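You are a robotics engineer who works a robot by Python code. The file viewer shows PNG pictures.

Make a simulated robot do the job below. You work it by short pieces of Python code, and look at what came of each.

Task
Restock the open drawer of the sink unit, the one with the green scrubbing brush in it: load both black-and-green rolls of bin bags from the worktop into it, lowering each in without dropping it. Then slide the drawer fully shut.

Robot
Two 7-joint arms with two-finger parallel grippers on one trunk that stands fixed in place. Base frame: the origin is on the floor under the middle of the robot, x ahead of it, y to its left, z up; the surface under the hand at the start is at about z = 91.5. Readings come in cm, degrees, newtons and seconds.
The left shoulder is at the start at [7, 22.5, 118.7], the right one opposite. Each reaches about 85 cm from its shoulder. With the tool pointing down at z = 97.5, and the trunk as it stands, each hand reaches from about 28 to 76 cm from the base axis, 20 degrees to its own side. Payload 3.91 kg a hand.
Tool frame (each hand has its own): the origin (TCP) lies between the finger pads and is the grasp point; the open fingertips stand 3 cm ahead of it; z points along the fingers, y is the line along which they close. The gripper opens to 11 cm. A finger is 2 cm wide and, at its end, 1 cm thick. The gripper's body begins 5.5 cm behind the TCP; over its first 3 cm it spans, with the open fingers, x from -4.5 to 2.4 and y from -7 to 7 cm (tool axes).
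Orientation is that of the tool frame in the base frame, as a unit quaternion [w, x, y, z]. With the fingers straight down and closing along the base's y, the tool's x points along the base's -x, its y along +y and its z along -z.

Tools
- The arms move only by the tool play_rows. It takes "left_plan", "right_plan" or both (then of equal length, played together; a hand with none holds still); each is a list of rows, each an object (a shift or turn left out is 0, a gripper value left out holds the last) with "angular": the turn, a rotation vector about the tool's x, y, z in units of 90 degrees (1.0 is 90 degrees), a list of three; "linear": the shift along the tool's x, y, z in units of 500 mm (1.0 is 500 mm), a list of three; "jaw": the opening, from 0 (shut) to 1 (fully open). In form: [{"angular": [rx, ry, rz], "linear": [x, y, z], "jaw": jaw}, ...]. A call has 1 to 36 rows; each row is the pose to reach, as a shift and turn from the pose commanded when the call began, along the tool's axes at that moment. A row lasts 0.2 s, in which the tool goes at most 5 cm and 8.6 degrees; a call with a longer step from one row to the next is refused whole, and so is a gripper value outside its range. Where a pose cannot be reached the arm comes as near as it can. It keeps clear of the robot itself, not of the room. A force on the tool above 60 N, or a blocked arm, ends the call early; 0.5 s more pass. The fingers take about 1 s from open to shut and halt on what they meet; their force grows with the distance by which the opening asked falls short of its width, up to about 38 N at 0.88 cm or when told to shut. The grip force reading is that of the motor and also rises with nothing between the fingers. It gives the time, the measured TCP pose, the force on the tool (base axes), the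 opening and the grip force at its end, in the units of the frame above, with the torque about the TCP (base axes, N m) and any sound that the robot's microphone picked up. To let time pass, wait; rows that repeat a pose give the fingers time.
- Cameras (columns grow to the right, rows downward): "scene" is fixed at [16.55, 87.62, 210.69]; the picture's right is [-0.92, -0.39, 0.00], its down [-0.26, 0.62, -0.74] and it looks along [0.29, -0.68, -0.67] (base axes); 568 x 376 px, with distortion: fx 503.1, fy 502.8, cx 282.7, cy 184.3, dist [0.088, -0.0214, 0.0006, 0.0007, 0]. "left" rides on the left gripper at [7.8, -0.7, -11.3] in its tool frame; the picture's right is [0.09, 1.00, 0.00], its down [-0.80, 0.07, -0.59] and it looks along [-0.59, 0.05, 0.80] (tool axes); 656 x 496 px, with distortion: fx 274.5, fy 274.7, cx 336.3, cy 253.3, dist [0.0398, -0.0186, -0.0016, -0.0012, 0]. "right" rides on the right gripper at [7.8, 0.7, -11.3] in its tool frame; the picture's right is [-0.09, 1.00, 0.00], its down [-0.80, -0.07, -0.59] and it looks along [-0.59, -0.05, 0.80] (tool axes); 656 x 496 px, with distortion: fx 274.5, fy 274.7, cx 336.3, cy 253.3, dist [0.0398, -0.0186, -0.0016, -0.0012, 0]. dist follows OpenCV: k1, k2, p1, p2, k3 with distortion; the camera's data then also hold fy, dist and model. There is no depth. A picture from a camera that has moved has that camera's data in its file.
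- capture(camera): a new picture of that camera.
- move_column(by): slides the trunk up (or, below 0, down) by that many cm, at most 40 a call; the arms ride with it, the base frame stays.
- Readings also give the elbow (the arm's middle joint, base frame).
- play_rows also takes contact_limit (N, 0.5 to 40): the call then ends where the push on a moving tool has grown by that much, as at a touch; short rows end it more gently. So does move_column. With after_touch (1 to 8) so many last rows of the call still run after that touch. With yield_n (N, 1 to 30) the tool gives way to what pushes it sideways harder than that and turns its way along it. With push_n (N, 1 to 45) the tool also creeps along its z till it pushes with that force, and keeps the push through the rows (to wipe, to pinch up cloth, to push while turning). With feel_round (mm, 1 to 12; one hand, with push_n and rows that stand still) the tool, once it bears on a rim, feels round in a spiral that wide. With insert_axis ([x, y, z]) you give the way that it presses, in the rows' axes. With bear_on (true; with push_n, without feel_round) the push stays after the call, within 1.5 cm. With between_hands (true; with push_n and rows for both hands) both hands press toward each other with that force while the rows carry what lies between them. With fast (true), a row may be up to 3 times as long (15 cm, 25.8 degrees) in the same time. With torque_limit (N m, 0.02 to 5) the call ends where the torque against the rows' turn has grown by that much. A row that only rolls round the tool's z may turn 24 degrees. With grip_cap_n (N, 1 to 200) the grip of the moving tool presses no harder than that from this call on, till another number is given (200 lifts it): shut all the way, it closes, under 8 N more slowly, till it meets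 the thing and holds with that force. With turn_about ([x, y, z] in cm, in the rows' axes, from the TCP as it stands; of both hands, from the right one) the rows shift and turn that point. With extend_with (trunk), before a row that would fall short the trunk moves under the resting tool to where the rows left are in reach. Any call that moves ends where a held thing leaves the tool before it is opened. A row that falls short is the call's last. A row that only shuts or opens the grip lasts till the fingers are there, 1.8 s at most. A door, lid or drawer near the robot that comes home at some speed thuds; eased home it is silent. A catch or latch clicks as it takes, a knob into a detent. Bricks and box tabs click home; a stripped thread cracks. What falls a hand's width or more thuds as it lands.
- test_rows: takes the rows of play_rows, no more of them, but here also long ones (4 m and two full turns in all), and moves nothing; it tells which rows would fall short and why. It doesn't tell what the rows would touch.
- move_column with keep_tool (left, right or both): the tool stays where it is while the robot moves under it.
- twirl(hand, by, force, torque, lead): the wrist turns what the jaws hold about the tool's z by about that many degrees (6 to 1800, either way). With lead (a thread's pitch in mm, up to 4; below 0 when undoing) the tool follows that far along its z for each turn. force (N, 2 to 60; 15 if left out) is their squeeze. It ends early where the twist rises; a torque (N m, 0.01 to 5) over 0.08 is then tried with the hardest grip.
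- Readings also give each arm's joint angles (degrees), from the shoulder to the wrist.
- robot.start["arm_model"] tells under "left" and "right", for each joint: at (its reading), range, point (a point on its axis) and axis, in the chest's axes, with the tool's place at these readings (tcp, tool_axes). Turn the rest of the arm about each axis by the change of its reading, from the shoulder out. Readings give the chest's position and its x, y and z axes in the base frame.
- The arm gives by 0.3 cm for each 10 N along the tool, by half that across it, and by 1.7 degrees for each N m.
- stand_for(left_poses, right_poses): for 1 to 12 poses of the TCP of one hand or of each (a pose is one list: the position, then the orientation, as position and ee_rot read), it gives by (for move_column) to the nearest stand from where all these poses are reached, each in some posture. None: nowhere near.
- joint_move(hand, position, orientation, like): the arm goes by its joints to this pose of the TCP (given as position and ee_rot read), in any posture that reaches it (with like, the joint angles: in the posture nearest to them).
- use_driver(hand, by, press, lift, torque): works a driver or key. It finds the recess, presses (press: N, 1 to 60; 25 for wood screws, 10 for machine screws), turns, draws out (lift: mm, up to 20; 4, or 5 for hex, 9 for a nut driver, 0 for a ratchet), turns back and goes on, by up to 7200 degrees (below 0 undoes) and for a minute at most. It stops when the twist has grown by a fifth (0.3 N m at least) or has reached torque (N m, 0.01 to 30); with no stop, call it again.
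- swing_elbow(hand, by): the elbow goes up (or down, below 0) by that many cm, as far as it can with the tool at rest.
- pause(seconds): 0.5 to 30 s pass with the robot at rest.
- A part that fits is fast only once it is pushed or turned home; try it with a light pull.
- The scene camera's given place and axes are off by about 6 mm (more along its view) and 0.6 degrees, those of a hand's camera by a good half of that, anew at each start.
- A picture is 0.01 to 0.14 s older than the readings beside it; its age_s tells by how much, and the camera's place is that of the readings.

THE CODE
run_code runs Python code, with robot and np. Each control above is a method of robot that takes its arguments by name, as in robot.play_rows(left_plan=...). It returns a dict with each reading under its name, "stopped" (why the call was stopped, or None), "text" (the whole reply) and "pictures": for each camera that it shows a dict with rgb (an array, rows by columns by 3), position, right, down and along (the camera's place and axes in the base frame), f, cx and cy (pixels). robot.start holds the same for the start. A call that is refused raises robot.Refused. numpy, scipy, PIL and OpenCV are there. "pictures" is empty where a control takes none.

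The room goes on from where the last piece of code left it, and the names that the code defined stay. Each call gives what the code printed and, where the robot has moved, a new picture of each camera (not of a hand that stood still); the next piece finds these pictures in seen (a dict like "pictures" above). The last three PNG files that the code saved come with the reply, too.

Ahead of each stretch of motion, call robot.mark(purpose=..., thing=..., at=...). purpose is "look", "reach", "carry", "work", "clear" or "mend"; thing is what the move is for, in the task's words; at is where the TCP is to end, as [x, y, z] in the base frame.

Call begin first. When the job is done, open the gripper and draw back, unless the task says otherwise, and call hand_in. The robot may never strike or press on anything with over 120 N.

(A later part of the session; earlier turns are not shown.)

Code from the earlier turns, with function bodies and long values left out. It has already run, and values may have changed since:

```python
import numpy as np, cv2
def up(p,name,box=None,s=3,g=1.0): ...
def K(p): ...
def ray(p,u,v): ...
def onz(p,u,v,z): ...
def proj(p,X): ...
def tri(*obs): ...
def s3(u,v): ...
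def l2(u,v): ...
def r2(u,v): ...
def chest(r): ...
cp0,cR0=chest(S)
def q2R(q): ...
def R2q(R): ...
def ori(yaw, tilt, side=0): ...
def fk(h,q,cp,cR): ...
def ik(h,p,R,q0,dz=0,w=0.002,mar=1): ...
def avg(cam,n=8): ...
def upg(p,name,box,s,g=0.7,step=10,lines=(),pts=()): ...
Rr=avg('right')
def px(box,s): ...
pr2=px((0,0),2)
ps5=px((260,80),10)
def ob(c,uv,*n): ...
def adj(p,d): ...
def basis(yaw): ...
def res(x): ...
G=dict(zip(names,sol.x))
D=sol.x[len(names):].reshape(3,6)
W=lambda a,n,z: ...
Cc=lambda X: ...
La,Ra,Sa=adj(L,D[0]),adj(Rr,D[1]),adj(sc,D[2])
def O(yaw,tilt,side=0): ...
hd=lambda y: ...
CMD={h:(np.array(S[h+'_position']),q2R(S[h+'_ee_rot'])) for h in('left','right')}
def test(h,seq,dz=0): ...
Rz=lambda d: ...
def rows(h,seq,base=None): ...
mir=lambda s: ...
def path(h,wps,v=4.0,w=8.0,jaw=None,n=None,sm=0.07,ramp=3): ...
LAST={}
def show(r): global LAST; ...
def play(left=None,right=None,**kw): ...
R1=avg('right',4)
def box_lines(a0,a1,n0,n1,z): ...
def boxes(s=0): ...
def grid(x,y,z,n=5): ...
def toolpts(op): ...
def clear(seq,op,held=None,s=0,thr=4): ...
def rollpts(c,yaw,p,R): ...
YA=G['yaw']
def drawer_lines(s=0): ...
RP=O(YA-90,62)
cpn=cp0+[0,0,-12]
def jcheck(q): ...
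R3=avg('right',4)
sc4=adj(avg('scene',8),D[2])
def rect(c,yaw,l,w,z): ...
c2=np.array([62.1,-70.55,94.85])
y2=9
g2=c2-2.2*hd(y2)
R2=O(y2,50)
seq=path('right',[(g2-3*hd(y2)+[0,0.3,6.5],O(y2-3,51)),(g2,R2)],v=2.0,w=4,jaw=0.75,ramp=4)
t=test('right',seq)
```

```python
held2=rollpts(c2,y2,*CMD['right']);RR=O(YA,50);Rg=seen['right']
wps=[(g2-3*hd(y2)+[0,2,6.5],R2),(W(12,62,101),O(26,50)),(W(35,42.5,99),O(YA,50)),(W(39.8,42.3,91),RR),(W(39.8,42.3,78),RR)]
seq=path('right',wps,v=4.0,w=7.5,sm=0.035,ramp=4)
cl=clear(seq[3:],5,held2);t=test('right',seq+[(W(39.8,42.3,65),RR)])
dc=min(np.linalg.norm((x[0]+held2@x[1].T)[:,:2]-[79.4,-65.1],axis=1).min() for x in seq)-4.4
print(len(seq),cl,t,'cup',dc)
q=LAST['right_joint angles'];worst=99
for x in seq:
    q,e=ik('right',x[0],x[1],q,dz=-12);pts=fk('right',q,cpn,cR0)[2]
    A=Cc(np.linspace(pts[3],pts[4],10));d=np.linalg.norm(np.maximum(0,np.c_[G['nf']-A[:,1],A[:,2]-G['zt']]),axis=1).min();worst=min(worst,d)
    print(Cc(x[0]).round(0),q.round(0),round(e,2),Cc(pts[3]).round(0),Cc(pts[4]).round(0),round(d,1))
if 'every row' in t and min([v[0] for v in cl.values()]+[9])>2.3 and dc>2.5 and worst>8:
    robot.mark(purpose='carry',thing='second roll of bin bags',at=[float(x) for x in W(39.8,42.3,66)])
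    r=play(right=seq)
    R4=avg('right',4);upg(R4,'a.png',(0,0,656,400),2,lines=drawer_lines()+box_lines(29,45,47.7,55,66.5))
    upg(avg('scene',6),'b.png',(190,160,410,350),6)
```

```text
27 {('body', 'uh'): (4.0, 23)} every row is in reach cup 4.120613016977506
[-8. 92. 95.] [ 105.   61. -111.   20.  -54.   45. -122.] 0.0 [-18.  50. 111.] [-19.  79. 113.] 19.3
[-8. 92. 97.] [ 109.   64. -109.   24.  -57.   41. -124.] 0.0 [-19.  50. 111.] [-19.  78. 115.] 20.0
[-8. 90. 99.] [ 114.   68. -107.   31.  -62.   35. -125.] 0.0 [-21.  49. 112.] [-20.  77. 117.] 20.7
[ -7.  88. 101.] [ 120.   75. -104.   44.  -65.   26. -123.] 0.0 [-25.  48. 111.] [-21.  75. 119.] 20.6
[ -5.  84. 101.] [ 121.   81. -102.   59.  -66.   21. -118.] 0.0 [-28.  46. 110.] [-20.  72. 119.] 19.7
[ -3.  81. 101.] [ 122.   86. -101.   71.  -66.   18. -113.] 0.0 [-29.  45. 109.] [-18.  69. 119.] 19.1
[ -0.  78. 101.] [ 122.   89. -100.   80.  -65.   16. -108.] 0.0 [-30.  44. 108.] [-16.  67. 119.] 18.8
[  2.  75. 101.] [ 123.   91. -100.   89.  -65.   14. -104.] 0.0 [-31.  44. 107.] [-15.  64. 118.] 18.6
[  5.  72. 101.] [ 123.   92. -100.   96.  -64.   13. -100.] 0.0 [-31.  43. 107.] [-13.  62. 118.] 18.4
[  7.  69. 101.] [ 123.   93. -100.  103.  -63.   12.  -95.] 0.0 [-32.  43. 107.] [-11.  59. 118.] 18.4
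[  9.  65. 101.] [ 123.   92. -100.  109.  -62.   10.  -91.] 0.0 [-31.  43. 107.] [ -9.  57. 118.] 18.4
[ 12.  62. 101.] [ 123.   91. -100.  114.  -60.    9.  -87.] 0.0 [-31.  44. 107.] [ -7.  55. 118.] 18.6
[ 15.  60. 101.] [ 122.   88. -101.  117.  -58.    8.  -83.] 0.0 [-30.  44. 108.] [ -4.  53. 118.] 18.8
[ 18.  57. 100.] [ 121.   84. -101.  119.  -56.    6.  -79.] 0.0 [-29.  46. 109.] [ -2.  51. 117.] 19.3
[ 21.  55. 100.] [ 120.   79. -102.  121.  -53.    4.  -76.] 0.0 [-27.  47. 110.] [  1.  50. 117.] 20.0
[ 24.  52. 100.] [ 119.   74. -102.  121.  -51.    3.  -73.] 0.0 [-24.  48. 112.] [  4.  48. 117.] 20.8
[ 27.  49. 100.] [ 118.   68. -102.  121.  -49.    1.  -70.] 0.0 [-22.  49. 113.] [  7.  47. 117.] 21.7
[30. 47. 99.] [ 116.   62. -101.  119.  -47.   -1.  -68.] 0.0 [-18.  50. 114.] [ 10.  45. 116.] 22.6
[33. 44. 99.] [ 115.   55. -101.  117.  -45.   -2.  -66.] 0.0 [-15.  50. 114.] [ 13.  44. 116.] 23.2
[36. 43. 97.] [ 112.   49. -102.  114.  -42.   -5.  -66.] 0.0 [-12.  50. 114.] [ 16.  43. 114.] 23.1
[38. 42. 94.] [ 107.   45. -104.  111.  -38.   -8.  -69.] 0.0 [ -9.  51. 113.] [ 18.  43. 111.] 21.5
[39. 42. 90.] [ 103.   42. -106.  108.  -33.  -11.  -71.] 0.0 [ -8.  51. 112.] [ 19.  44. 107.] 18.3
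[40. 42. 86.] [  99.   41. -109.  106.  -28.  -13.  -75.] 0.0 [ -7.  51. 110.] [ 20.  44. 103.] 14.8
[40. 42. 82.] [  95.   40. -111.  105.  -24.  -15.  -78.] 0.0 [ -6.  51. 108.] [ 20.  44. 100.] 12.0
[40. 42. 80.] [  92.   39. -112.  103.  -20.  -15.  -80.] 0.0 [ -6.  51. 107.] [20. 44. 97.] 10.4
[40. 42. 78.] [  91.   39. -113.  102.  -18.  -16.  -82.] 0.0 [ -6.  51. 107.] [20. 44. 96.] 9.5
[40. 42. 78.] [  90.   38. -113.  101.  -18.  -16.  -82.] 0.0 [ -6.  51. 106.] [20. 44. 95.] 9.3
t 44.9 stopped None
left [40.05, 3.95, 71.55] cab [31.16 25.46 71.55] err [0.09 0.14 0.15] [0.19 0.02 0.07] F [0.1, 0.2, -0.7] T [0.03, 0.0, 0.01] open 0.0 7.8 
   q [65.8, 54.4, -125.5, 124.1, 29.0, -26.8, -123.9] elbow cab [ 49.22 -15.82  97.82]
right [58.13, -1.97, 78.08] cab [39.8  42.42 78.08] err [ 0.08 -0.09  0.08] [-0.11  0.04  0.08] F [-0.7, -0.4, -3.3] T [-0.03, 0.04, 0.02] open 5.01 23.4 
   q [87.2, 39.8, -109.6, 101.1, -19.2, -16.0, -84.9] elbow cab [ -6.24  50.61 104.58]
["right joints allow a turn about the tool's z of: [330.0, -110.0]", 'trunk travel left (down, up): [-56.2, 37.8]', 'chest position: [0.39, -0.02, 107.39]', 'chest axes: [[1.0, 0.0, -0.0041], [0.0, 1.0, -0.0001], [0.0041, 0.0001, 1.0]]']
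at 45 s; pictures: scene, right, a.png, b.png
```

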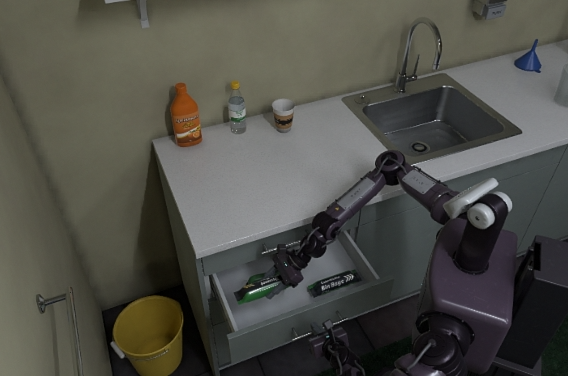

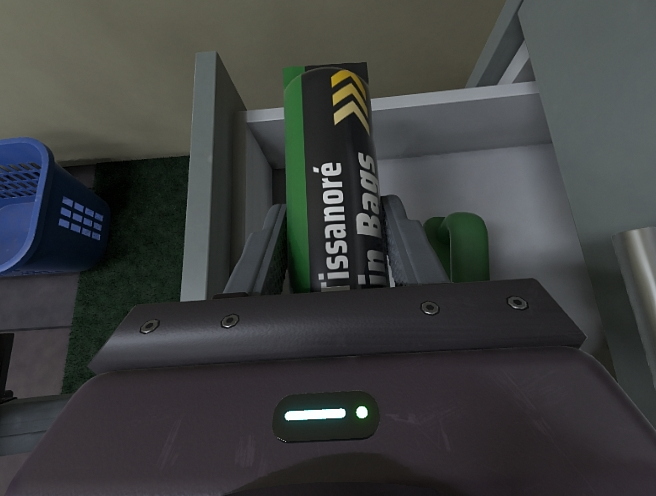

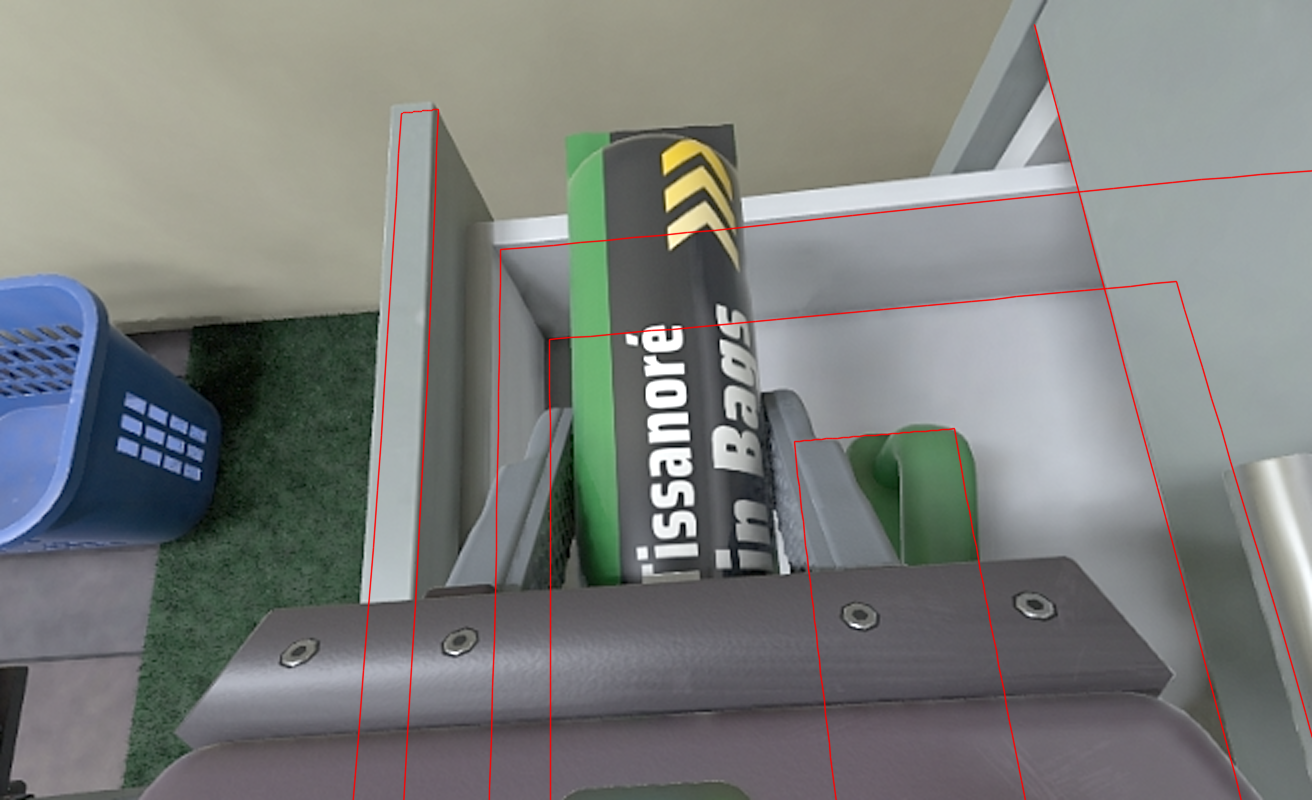

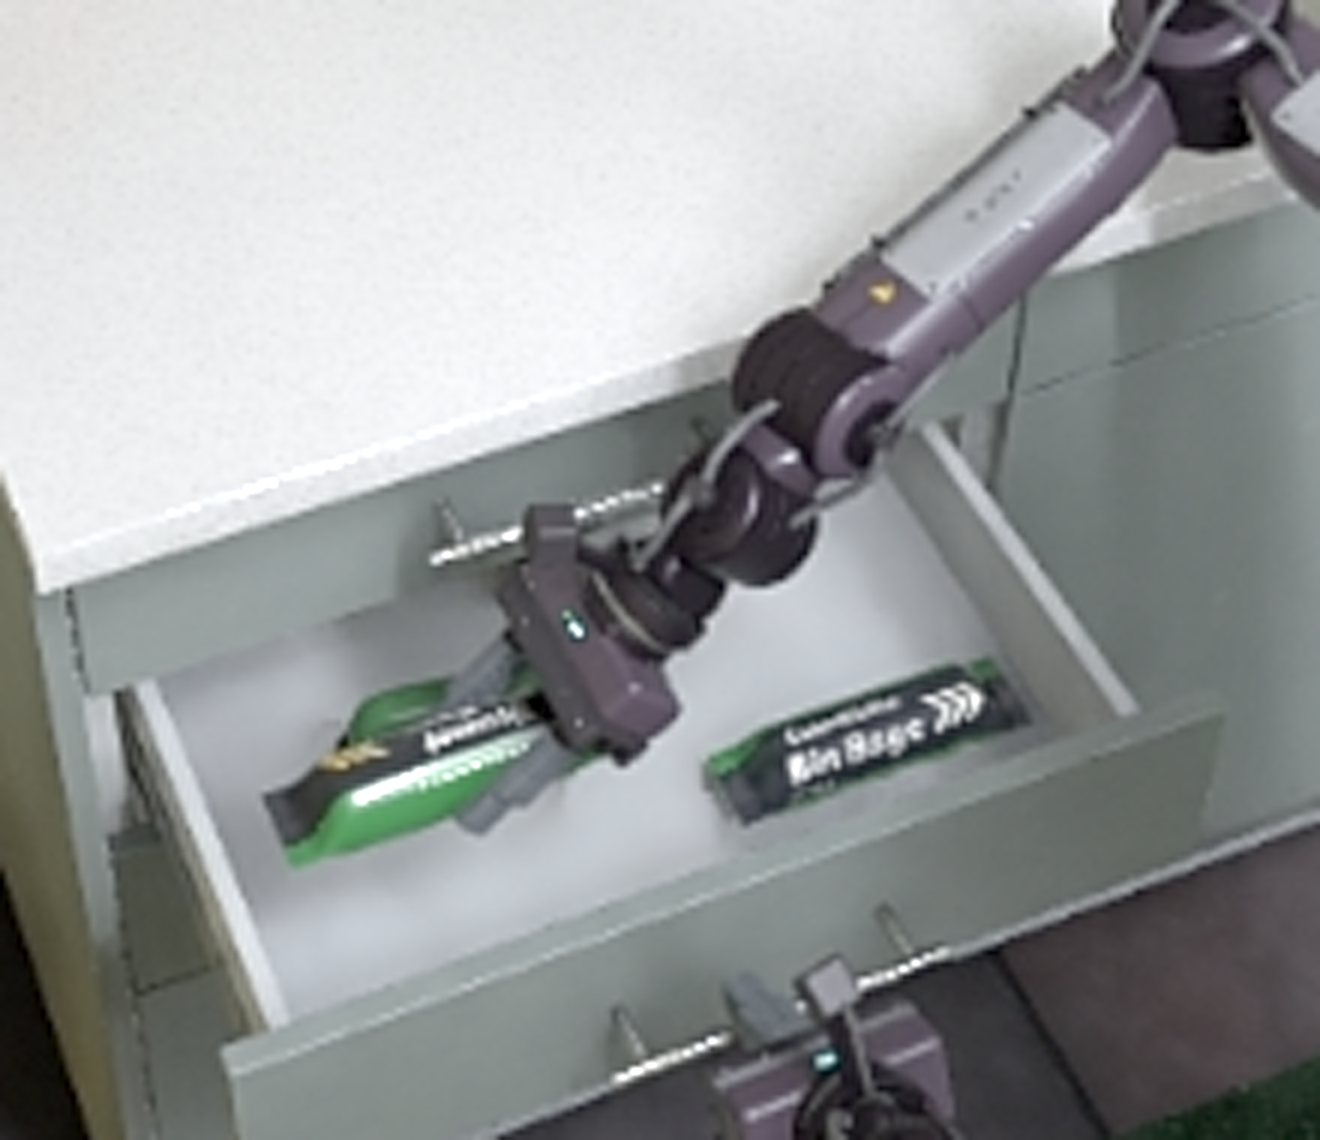

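```python
qr=np.array(LAST['right_joint angles'])
def edge(q):
    pts=fk('right',q,cpn,cR0)[2];A=Cc(np.linspace(pts[3],pts[4],15))
    d=np.linalg.norm(np.maximum(0,np.c_[G['nf']-A[:,1],A[:,2]-G['zt']]),axis=1);return Cc(pts[3]).round(1),Cc(pts[4]).round(1),round(d[0],1),round(d.min(),1)
q=qr.copy();print(edge(q))
for z in(75,72,69,66):
    q,e=ik('right',W(39.8,42.2,z),RR,q,dz=-12);print(z,q.round(0),edge(q))
for z in(78,66):
  for j3 in(-145,-135,-125,-115,-105,-90,-75):
    q,e=ik('right',W(39.8,42.2,z),RR,[80,35,j3,90,-5,-15,-95],dz=-12,w=np.array([.001,.001,.05,.001,.001,.001,.001]));print(z,q.round(0),round(e,2),edge(q))
sc5=adj(avg('scene',8),D[2]);pts=fk('right',qr,cpn,cR0)[2]
upg(sc5,'a.png',(290,135,450,265),8,lines=[(pts[i],pts[i+1]) for i in range(1,6)]+[(W(-30,G['nf'],91.4),W(40,G['nf'],91.4))],pts=pts[1:])
print('px/cm',8*503/((pts[3]-sc5['position'])@sc5['along']))
```

```text
(array([ -6.2,  51. , 105.1]), array([19.7, 44.7, 94.9]), np.float64(13.8), np.float64(8.8))
75 [  84.   38. -111.   99.  -15.  -17.  -87.] (array([ -5.4,  50.7, 103.6]), array([19.8, 44.4, 91.9]), np.float64(12.4), np.float64(7.8))
72 [  81.   36. -113.   95.  -11.  -16.  -89.] (array([ -4.8,  50.4, 102.2]), array([19.8, 44.3, 88.9]), np.float64(11.0), np.float64(6.8))
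69 [  77.   35. -114.   92.   -8.  -16.  -91.] (array([ -4.1,  49.9, 100.6]), array([19.7, 44.2, 85.8]), np.float64(9.7), np.float64(6.1))
66 [  74.   32. -115.   87.   -4.  -15.  -93.] (array([-3.3, 49.3, 99. ]), array([19.6, 44.1, 82.8]), np.float64(8.4), np.float64(5.7))
78 [ 112.   23. -145.  102.    2.  -14.  -62.] 0.0 (array([  0.7,  47.6, 116. ]), array([20.2, 43.8, 95.5]), np.float64(25.2), np.float64(10.0))
78 [ 106.   29. -135.  102.   -5.  -14.  -69.] 0.0 (array([ -1.8,  49.4, 112.9]), array([20.1, 43.9, 95.4]), np.float64(21.8), np.float64(9.9))
78 [  99.   34. -125.  102.  -11.  -15.  -75.] 0.0 (array([ -3.8,  50.4, 109.8]), array([20. , 44. , 95.2]), np.float64(18.5), np.float64(9.7))
78 [  91.   38. -115.  102.  -17.  -16.  -81.] 0.0 (array([ -5.3,  50.9, 106.7]), array([19.9, 44.2, 95.1]), np.float64(15.5), np.float64(9.4))
78 [  84.   40. -105.  101.  -22.  -17.  -86.] 0.0 (array([ -6.5,  50.9, 103.8]), array([19.9, 44.4, 94.9]), np.float64(12.6), np.float64(8.9))
78 [ 72.  42. -90. 101. -28. -20. -94.] 0.0 (array([-7.8, 50.4, 99.7]), array([19.7, 44.7, 94.6]), np.float64(8.6), np.float64(7.9))
78 [  60.   41.  -75.  100.  -34.  -23. -101.] 0.0 (array([-8.7, 49.1, 95.6]), array([19.6, 45. , 94.2]), np.float64(5.6), np.float64(5.6))
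66 [  92.   19. -145.   87.   11.  -16.  -70.] 0.0 (array([  3.5,  47.8, 106.3]), array([20.2, 44.1, 83.4]), np.float64(15.8), np.float64(7.5))
66 [  87.   25. -135.   87.    5.  -15.  -79.] 0.0 (array([  0.9,  48.9, 103.9]), array([19.9, 44.1, 83.2]), np.float64(13.1), np.float64(6.8))
66 [  80.   29. -125.   87.    0.  -15.  -86.] 0.0 (array([ -1.4,  49.4, 101.4]), array([19.8, 44.1, 83. ]), np.float64(10.6), np.float64(6.2))
66 [  74.   32. -115.   87.   -4.  -15.  -93.] 0.0 (array([-3.4, 49.3, 98.9]), array([19.6, 44.1, 82.8]), np.float64(8.3), np.float64(5.7))
66 [  67.   35. -105.   87.   -9.  -15. -100.] 0.0 (array([-5. , 48.9, 96.5]), array([19.5, 44.2, 82.6]), np.float64(6.5), np.float64(5.4))
66 [  57.   36.  -90.   87.  -14.  -17. -109.] 0.0 (array([-7. , 47.7, 93. ]), array([19.3, 44.3, 82.3]), np.float64(5.5), np.float64(5.5))
66 [  46.   35.  -75.   87.  -20.  -19. -119.] 0.0 (array([-8.4, 45.7, 89.5]), array([19.1, 44.3, 81.9]), np.float64(7.2), np.float64(7.2))
px/cm 24.65505133988093
at 45 s; pictures: a.png
```

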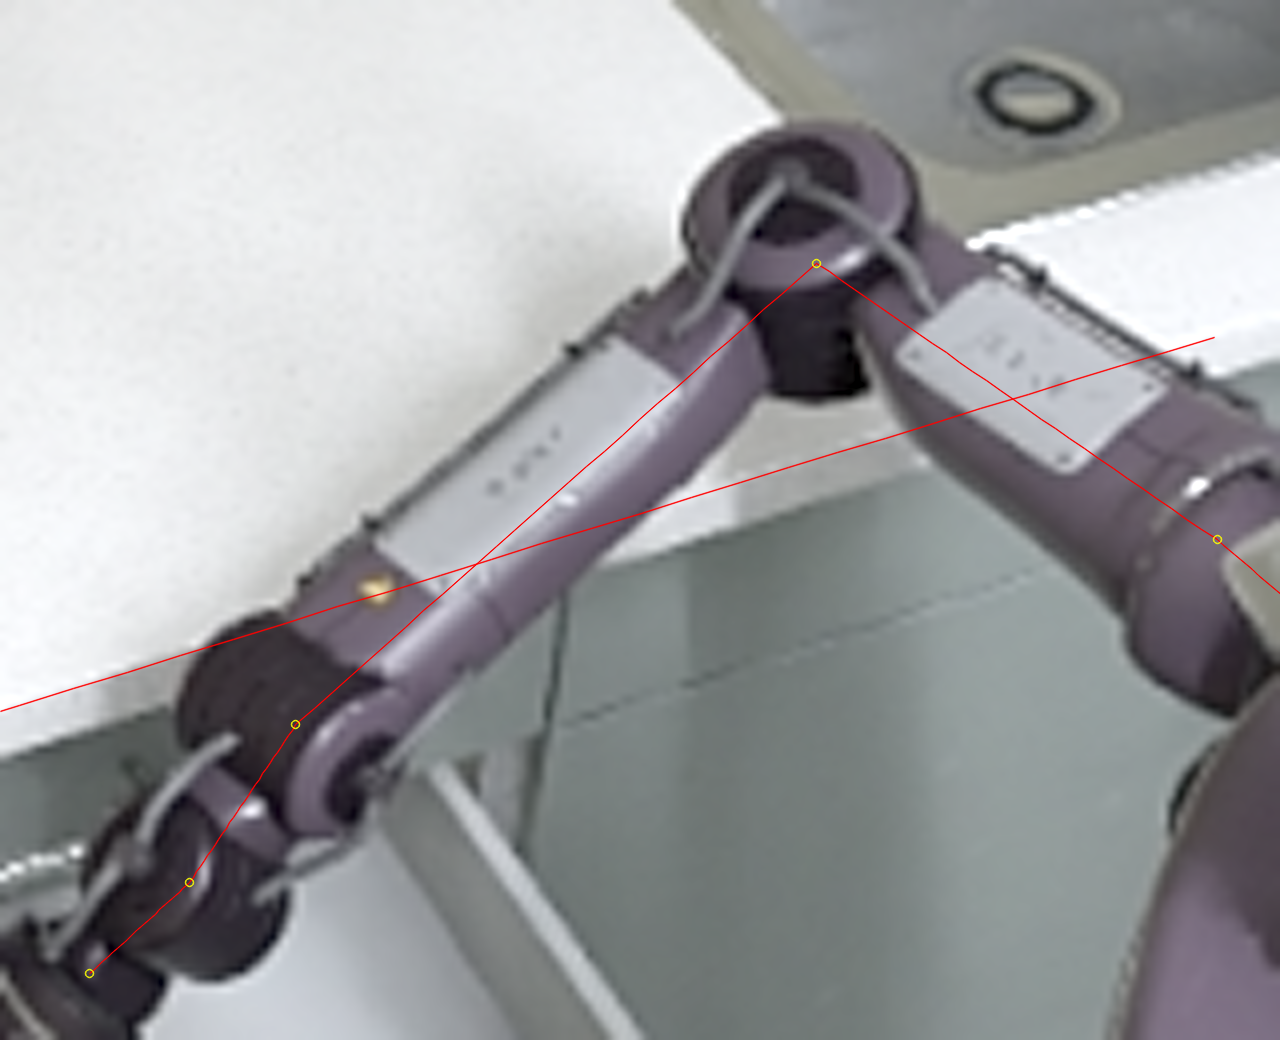

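```python
for dy,n in((0,42.2),(-5,42.6),(-8,42.9),(-10,43.1)):
    Rx=O(YA+dy,50);p=W(39.6,n,66)
    print(dy,clear([(p+[0,0,k],Rx) for k in(0,2,4,6)],6.6,held2,thr=2.6))
    for j3 in(-140,-125,-112):
        q,e=ik('right',p,Rx,[80,35,j3,90,-5,-15,-95],dz=-12,w=np.array([.001,.001,.05,.001,.001,.001,.001]));print('   ',q.round(0),round(e,2),edge(q))
```

```text
0 {('fing', 'inner'): (2.5, 0), ('fing', 'brush'): (0.7, 0), ('body', 'inner'): (1.3, 0), ('body', 'brush'): (1.4, 0), ('body', 'brushh'): (1.8, 0), ('roll', 'sl'): (2.5, 3)}
    [  89.   22. -140.   88.    8.  -15.  -75.] 0.0 (array([  2. ,  48.5, 105.1]), array([19.9, 44.1, 83.3]), np.float64(14.4), np.float64(7.0))
    [  80.   30. -125.   88.    0.  -15.  -87.] 0.0 (array([ -1.6,  49.4, 101.4]), array([19.6, 44.1, 83. ]), np.float64(10.6), np.float64(6.1))
    [  72.   34. -112.   88.   -6.  -15.  -96.] 0.0 (array([-4.1, 49.3, 98.2]), array([19.4, 44.1, 82.7]), np.float64(7.7), np.float64(5.6))
-5 {('fing', 'inner'): (2.5, 0), ('fing', 'brush'): (0.3, 0), ('fing', 'brushh'): (2.6, 2), ('body', 'panel'): (2.2, 0), ('body', 'inner'): (1.1, 0), ('body', 'brush'): (1.4, 0), ('body', 'brushh'): (1.7, 0), ('roll', 'sl'): (2.3, 0), ('roll', 'brush'): (2.2, 0)}
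    [  90.   22. -140.   89.    6.  -20.  -71.] 0.0 (array([  2.4,  48.3, 105.2]), array([20.1, 43.4, 83.4]), np.float64(14.6), np.float64(7.5))
    [  80.   29. -125.   89.   -0.  -20.  -83.] 0.0 (array([ -1.4,  49.3, 101.3]), array([19.7, 43.4, 83. ]), np.float64(10.6), np.float64(6.5))
    [  72.   33. -112.   89.   -5.  -20.  -92.] 0.0 (array([-3.9, 49.2, 98. ]), array([19.4, 43.4, 82.7]), np.float64(7.6), np.float64(5.8))
-8 {('fing', 'brush'): (0.0, 0), ('fing', 'brushh'): (2.3, 2), ('body', 'panel'): (2.1, 1), ('body', 'inner'): (1.0, 0), ('body', 'brush'): (1.4, 0), ('body', 'brushh'): (1.6, 0), ('roll', 'sl'): (2.2, 0), ('roll', 'brush'): (1.7, 2)}
    [  90.   21. -140.   89.    5.  -23.  -68.] 0.0 (array([  2.6,  48.2, 105.3]), array([20.3, 42.9, 83.5]), np.float64(14.7), np.float64(7.9))
    [  80.   29. -125.   89.   -1.  -23.  -81.] 0.0 (array([ -1.2,  49.3, 101.3]), array([19.9, 43. , 83. ]), np.float64(10.6), np.float64(6.7))
    [  72.   33. -112.   89.   -5.  -23.  -90.] 0.0 (array([-3.8, 49.2, 98. ]), array([19.5, 43.1, 82.6]), np.float64(7.6), np.float64(5.9))
-10 {('fing', 'brush'): (0.0, 0), ('fing', 'brushh'): (2.1, 2), ('body', 'panel'): (2.0, 1), ('body', 'inner'): (0.9, 0), ('body', 'brush'): (1.4, 0), ('body', 'brushh'): (1.6, 0), ('roll', 'sl'): (2.2, 0), ('roll', 'brush'): (1.3, 0)}
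    [  90.   21. -140.   89.    4.  -25.  -66.] 0.0 (array([  2.8,  48.1, 105.4]), array([20.5, 42.7, 83.6]), np.float64(14.8), np.float64(8.1))
    [  80.   28. -125.   89.   -1.  -25.  -79.] 0.0 (array([ -1. ,  49.2, 101.3]), array([20. , 42.8, 83. ]), np.float64(10.6), np.float64(6.8))
    [  71.   33. -112.   89.   -5.  -25.  -89.] 0.0 (array([-3.7, 49.1, 97.9]), array([19.6, 42.8, 82.6]), np.float64(7.5), np.float64(6.0))
at 45 s; pictures: none, as the robot has not moved
```

```python
robot.mark(purpose='carry',thing='second roll of bin bags',at=[float(x) for x in W(39.8,42.15,66)])
r=robot.swing_elbow(hand='right',by=9);show(r);print(edge(r['right_joint angles']))
seq=path('right',[(W(39.8,42.15,68.3),RR)],v=2.2,ramp=2)
t=test('right',seq+[(W(39.8,42.15,65),RR)]);print(t)
if not r['stopped'] and 'every row' in t and r['right_elbow'][2]>110 and np.linalg.norm(np.array(r['right_position'])-CMD['right'][0])<0.5:
    r=play(right=seq);e=edge(r['right_joint angles']);print(e)
    if not r['stopped'] and e[3]>6 and abs(Cc(r['right_position'])[1]-42.15)<0.5 and np.linalg.norm(np.array(r['right_ft_force'])-[0,0,-2.5])<3:
        r=play(right=[(W(39.8,42.15,z),RR) for z in np.arange(67.9,64.9,-0.35)],contact_limit=3.5)
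```

```text
t 46.2 stopped None
left [40.05, 3.97, 71.53] cab [31.18 25.45 71.53] err [0.09 0.16 0.13] [ 0.15 -0.07  0.09] F [-0.6, 0.0, 0.8] T [0.03, -0.02, 0.01] open 0.0 7.7 
   q [65.9, 54.4, -125.5, 124.2, 29.0, -26.9, -123.9] elbow cab [ 49.22 -15.92  97.92]
right [58.11, -1.87, 77.96] cab [39.85 42.33 77.96] err [ 0.06  0.01 -0.04] [-0.11  0.04  0.08] F [0.0, -0.9, -2.0] T [0.0, 0.06, 0.03] open 5.01 23.9 
   q [108.9, 26.8, -140.1, 101.7, -1.6, -13.5, -66.1] elbow cab [ -0.79  48.01 114.17]
['trunk travel left (down, up): [-56.2, 37.8]', 'chest position: [0.38, 0.04, 107.31]', 'chest axes: [[1.0, 0.0, -0.0041], [0.0, 1.0, -0.0004], [0.0041, 0.0004, 1.0]]']
(array([ -0.9,  48.7, 114.4]), array([20. , 44.2, 95.4]), np.float64(23.4), np.float64(9.6))
every row is in reach
t 47.9 stopped None
left [40.05, 3.97, 71.54] cab [31.18 25.45 71.54] err [0.09 0.16 0.14] [ 0.15 -0.07  0.09] F [-0.2, 0.5, -1.2] T [-0.01, -0.01, 0.02] open 0.0 7.2 
   q [65.6, 54.5, -125.4, 124.1, 29.0, -26.8, -124.0] elbow cab [ 49.13 -15.75  98.18]
right [57.83, -1.56, 68.19] cab [39.87 41.92 68.19] err [-0.11  0.22 -0.11] [-0.16  0.02 -0.06] F [-0.3, -0.2, -2.1] T [-0.03, 0.02, -0.02] open 5.01 23.5 
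   q [84.0, 30.3, -125.6, 90.5, -1.3, -15.2, -84.7] elbow cab [ -1.98  49.3  102.71]
["right joints allow a turn about the tool's z of: [350.0, -100.0]", 'trunk travel left (down, up): [-56.2, 37.8]', 'chest position: [0.37, 0.04, 107.33]', 'chest axes: [[1.0, 0.0, -0.0042], [0.0, 1.0, -0.0004], [0.0042, 0.0004, 1.0]]']
(array([ -1.8,  49.7, 103. ]), array([19.8, 44.2, 85.1]), np.float64(12.0), np.float64(6.5))
t 50.0 stopped stopped in row 8 (right hand): the force on the tool changed by as much as was asked; the commanded pose now lies on the row's line, as far along as the tool got
left [40.05, 3.96, 71.54] cab [31.17 25.46 71.54] err [0.09 0.15 0.14] [ 0.15 -0.07  0.09] F [-0.1, -0.6, 0.9] T [-0.01, 0.06, 0.02] open 0.0 7.5 
   q [65.7, 54.5, -125.3, 124.1, 28.9, -26.9, -123.9] elbow cab [ 49.13 -15.75  98.18]
right [57.96, -1.7, 66.09] cab [39.87 42.11 66.09] err [0. 0. 0.] [0. 0. 0.] F [-0.3, 0.1, -0.6] T [0.08, -0.06, 0.01] open 5.01 23.6 
   q [79.0, 30.4, -122.8, 87.5, -0.4, -14.6, -88.5] elbow cab [ -2.48  49.08 100.65]
["right joints allow a turn about the tool's z of: [350.0, -100.0]", 'trunk travel left (down, up): [-56.2, 37.8]', 'chest position: [0.35, 0.03, 107.28]', 'chest axes: [[1.0, 0.0, -0.004], [0.0, 1.0, -0.0004], [0.004, 0.0004, 1.0]]', "stopped in row 8 (right hand): the force on the tool changed by as much as was asked; the commanded pose now lies on the row's line, as far along as the tool got"]
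at 50 s; pictures: scene, right
```

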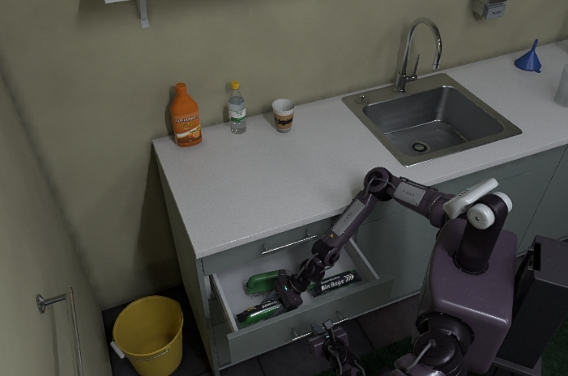

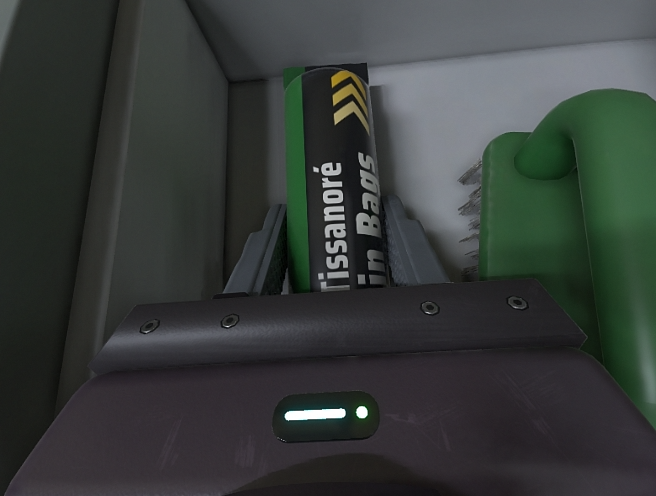

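```python
out=W(28,42,100)
seq=path('right',[(W(39.8,42.1,76),RR),(W(37,42,86),RR),(out,RR)],v=3.2,jaw=0.6,ramp=4,sm=0.05)
seq=[(x[0],x[1],0.6 if x[0][2]<90 else 1.0) for x in seq]
t=test('right',seq);print(t,clear(seq,6.6))
if 'every row' in t:
    robot.mark(purpose='clear',thing='second roll of bin bags',at=[float(x) for x in out])
    r=play(right=[(*CMD['right'],0.6)])
    if r['right_opening']>6.1: r=play(right=seq)
    sc6=adj(avg('scene',8),D[2]);upg(sc6,'a.png',(200,220,400,350),7,lines=box_lines(29,45,47.7,55,66.5))
    L5=avg('left',4);upg(L5,'b.png',(0,0,656,280),2)
```

```text
every row is in reach {('fing', 'panel'): (3.8, 3), ('fing', 'inner'): (2.4, 0), ('fing', 'brush'): (0.8, 0), ('fing', 'brushh'): (3.1, 2), ('body', 'panel'): (2.6, 2), ('body', 'inner'): (1.2, 0), ('body', 'brush'): (1.8, 0), ('body', 'brushh'): (1.9, 1)}
t 50.9 stopped None
left [40.05, 3.97, 71.55] cab [31.18 25.45 71.55] err [0.09 0.16 0.15] [ 0.15 -0.07  0.09] F [0.4, -0.7, 0.1] T [-0.02, 0.0, 0.0] open 0.0 7.5 
   q [65.7, 54.5, -125.3, 124.1, 28.9, -26.8, -123.9] elbow cab [ 49.13 -15.75  98.18]
right [57.99, -1.85, 66.14] cab [39.78 42.23 66.14] err [ 0.03 -0.15  0.05] [-0.1  -0.04 -0.04] F [-0.6, 0.0, 0.0] T [-0.01, 0.01, 0.0] open 6.61 0.1 
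   q [79.1, 30.6, -122.8, 87.7, -0.4, -14.6, -88.6] elbow cab [ -2.12  49.06 100.61]
["right joints allow a turn about the tool's z of: [350.0, -100.0]", 'trunk travel left (down, up): [-56.2, 37.8]', 'chest position: [0.33, 0.03, 107.28]', 'chest axes: [[1.0, 0.0, -0.0039], [0.0, 1.0, -0.0003], [0.0039, 0.0003, 1.0]]']
t 55.0 stopped None
left [40.04, 3.92, 71.55] cab [31.14 25.48 71.55] err [0.08 0.11 0.15] [ 0.24 -0.01 -0.02] F [-0.7, -0.5, 0.5] T [0.0, 0.01, 0.01] open 0.0 7.1 
   q [65.8, 54.5, -125.3, 124.1, 28.7, -26.9, -123.7] elbow cab [ 49.22 -15.83  97.52]
right [49.46, -9.92, 99.97] cab [28.04 41.93 99.97] err [-0.02  0.08 -0.03] [ 0.02  0.26 -0.09] F [0.3, -0.2, -0.9] T [-0.03, 0.01, 0.01] open 11.0 0.2 
   q [123.1, 63.5, -105.1, 127.5, -46.1, 1.0, -63.9] elbow cab [-20.16  48.44 114.41]
["right joints allow a turn about the tool's z of: [240.0, -110.0]", 'trunk travel left (down, up): [-56.2, 37.8]', 'chest position: [0.24, -0.05, 107.19]', 'chest axes: [[1.0, 0.0, -0.0032], [0.0, 1.0, 0.0002], [0.0032, -0.0002, 1.0]]']
at 55 s; pictures: scene, right, a.png, b.png
```

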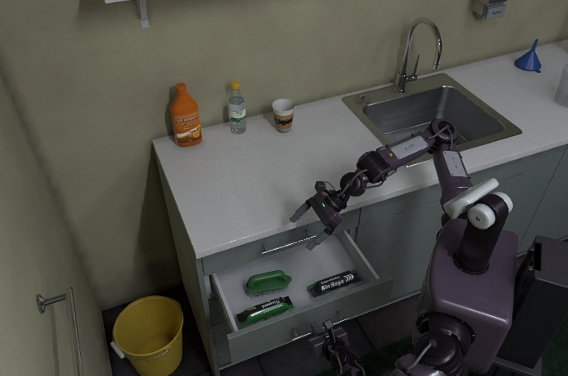

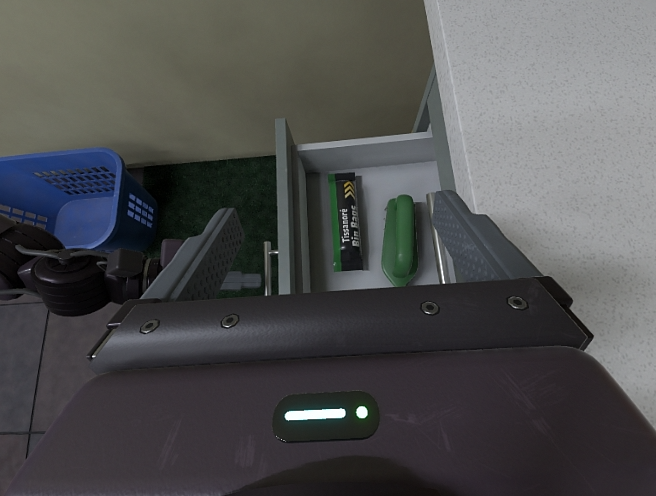

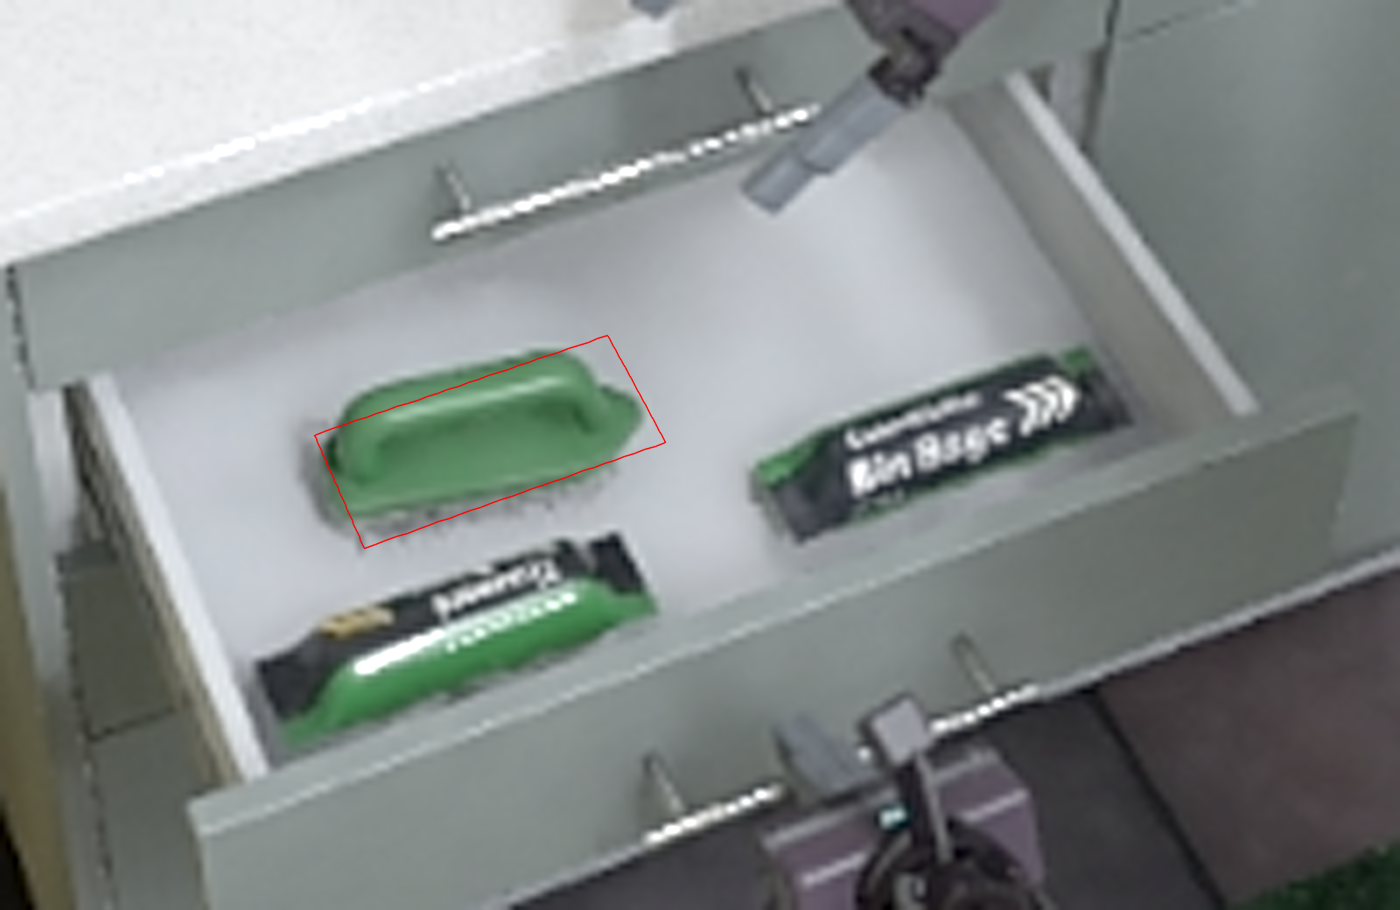

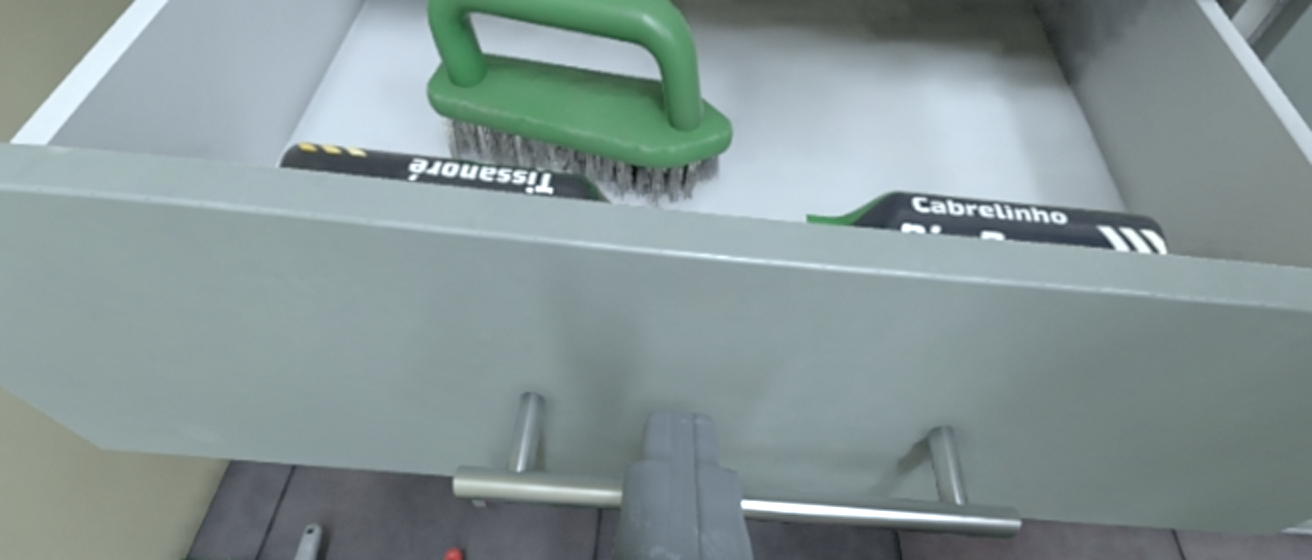

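```python
st=np.array([.3,.5,.6,.6,.6,.6,.7,.9,1.1]+[1.35]*12+[1.1,.8,.5,.25]);ns=25.5+np.cumsum(st)*(50-25.5)/st.sum()
seq=[(W(31,n,71.4),RP) for n in ns]
t=test('left',seq+[(W(31,55,71.4),RP)]);print(t,clear([(W(31,53.6,71.4),RP)],0,s=24.8))
if 'every row' in t:
    robot.mark(purpose='work',thing='drawer with the green scrubbing brush',at=[float(x) for x in W(31,53.7,71.4)])
    r=play(left=seq);print('F cab',Cc(r['left_ft_force']))
    upg(avg('right',2),'a.png',(200,0,656,320),2)
```

```text
every row is in reach {('fing', 'upper'): (3.0, 0), ('fing', 'panel'): (0.0, 0), ('fing', 'inner'): (1.8, 0), ('fing', 'h'): (2.0, 0), ('cam', 'uh'): (3.9, 0)}
t 60.3 stopped None
left [57.26, -13.11, 71.49] cab [31.32 49.7  71.49] err [0.01 0.44 0.09] [0.39 0.1  0.05] F [-3.2, 4.2, 0.0] T [0.03, 0.0, -0.01] open 0.0 6.8 
   q [67.9, 16.9, -106.4, 82.8, 2.3, -25.7, -98.1] elbow cab [44.79  2.88 95.48]
right [49.45, -9.96, 99.97] cab [28.01 41.95 99.97] err [-0.03  0.04 -0.03] [ 0.02  0.26 -0.09] F [-1.0, 0.3, 0.3] T [0.02, 0.0, 0.02] open 11.0 0.1 
   q [123.0, 63.6, -105.1, 127.6, -46.1, 0.9, -63.9] elbow cab [-20.16  48.44 114.1 ]
["left joints allow a turn about the tool's z of: [110.0, -210.0]", 'trunk travel left (down, up): [-56.2, 37.8]', 'chest position: [0.28, -0.07, 107.24]', 'chest axes: [[1.0, 0.0001, -0.0036], [-0.0001, 1.0, 0.0007], [0.0036, -0.0007, 1.0]]']
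F cab [ 0.7  -5.23  0.  ]
at 60 s; pictures: scene, left, a.png
```

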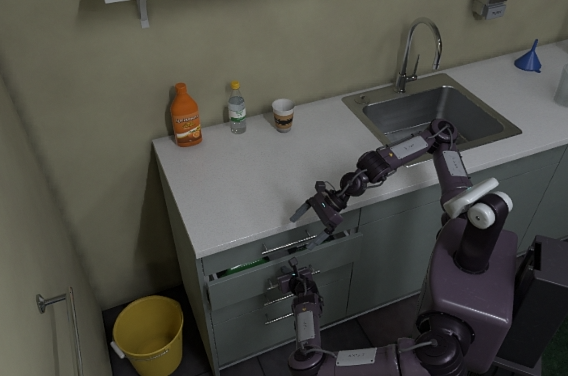

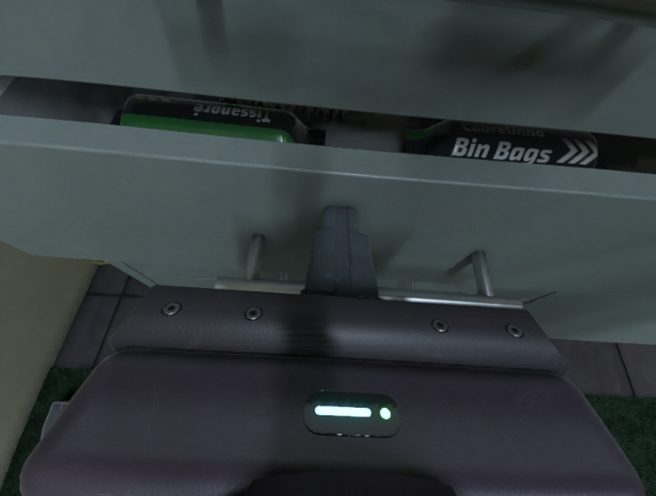

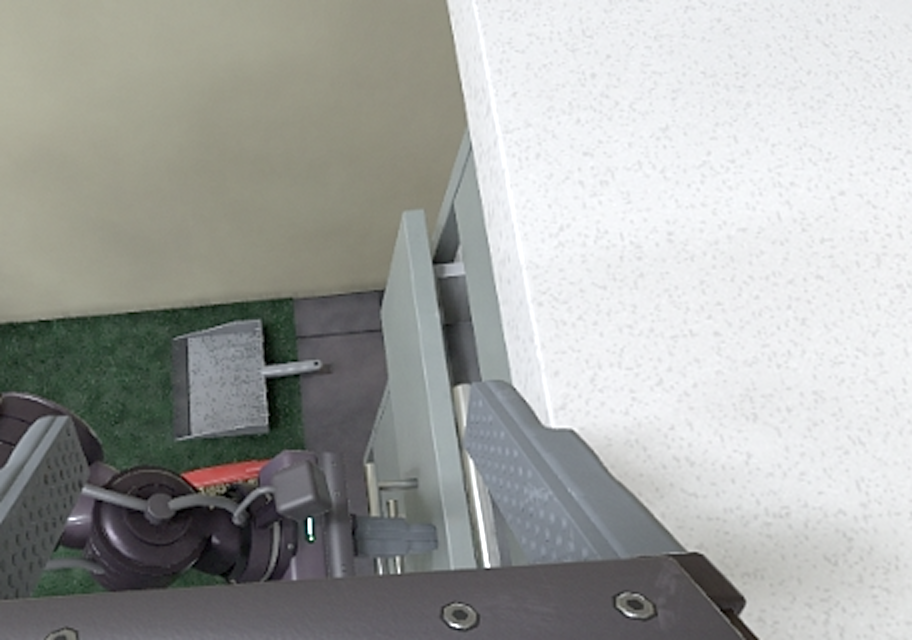

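```python
ns=list(np.arange(50.45,53.2,0.45))+list(np.arange(53.4,55.3,0.22))
r=play(left=[(W(31,n,71.4),RP) for n in ns],contact_limit=11);print('F cab',Cc(r['left_ft_force']))
upg(avg('right',3),'a.png',(330,30,530,300),4);upg(avg('scene',6),'b.png',(185,220,385,376),6)
```

```text
t 63.5 stopped stopped in row 13 (left hand): the force on the tool changed by as much as was asked; the commanded pose now lies on the row's line, as far along as the tool got
left [59.98, -16.15, 71.5] cab [31.1  53.77 71.5 ] err [0. 0. 0.] [0. 0. 0.] F [-3.4, 4.0, 1.1] T [-0.05, -0.06, 0.03] open 0.0 7.5 
   q [67.6, 10.0, -104.5, 72.8, 0.0, -22.4, -96.9] elbow cab [42.53  5.73 94.76]
right [49.43, -10.1, 100.08] cab [ 27.89  42.04 100.08] err [-0.05 -0.1   0.08] [ 0.02  0.26 -0.09] F [0.4, 0.2, -0.1] T [-0.01, 0.05, -0.02] open 11.0 0.1 
   q [123.0, 63.6, -105.0, 127.6, -46.1, 0.9, -63.9] elbow cab [-20.16  48.44 114.1 ]
["left joints allow a turn about the tool's z of: [120.0, -180.0]", 'trunk travel left (down, up): [-56.3, 37.7]', 'chest position: [0.26, -0.08, 107.24]', 'chest axes: [[1.0, -0.0001, -0.0034], [0.0001, 1.0, 0.0008], [0.0034, -0.0008, 1.0]]', 'heard: click', "stopped in row 13 (left hand): the force on the tool changed by as much as was asked; the commanded pose now lies on the row's line, as far along as the tool got"]
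F cab [ 0.41 -5.23  1.1 ]
at 64 s; pictures: scene, left, a.png, b.png
```

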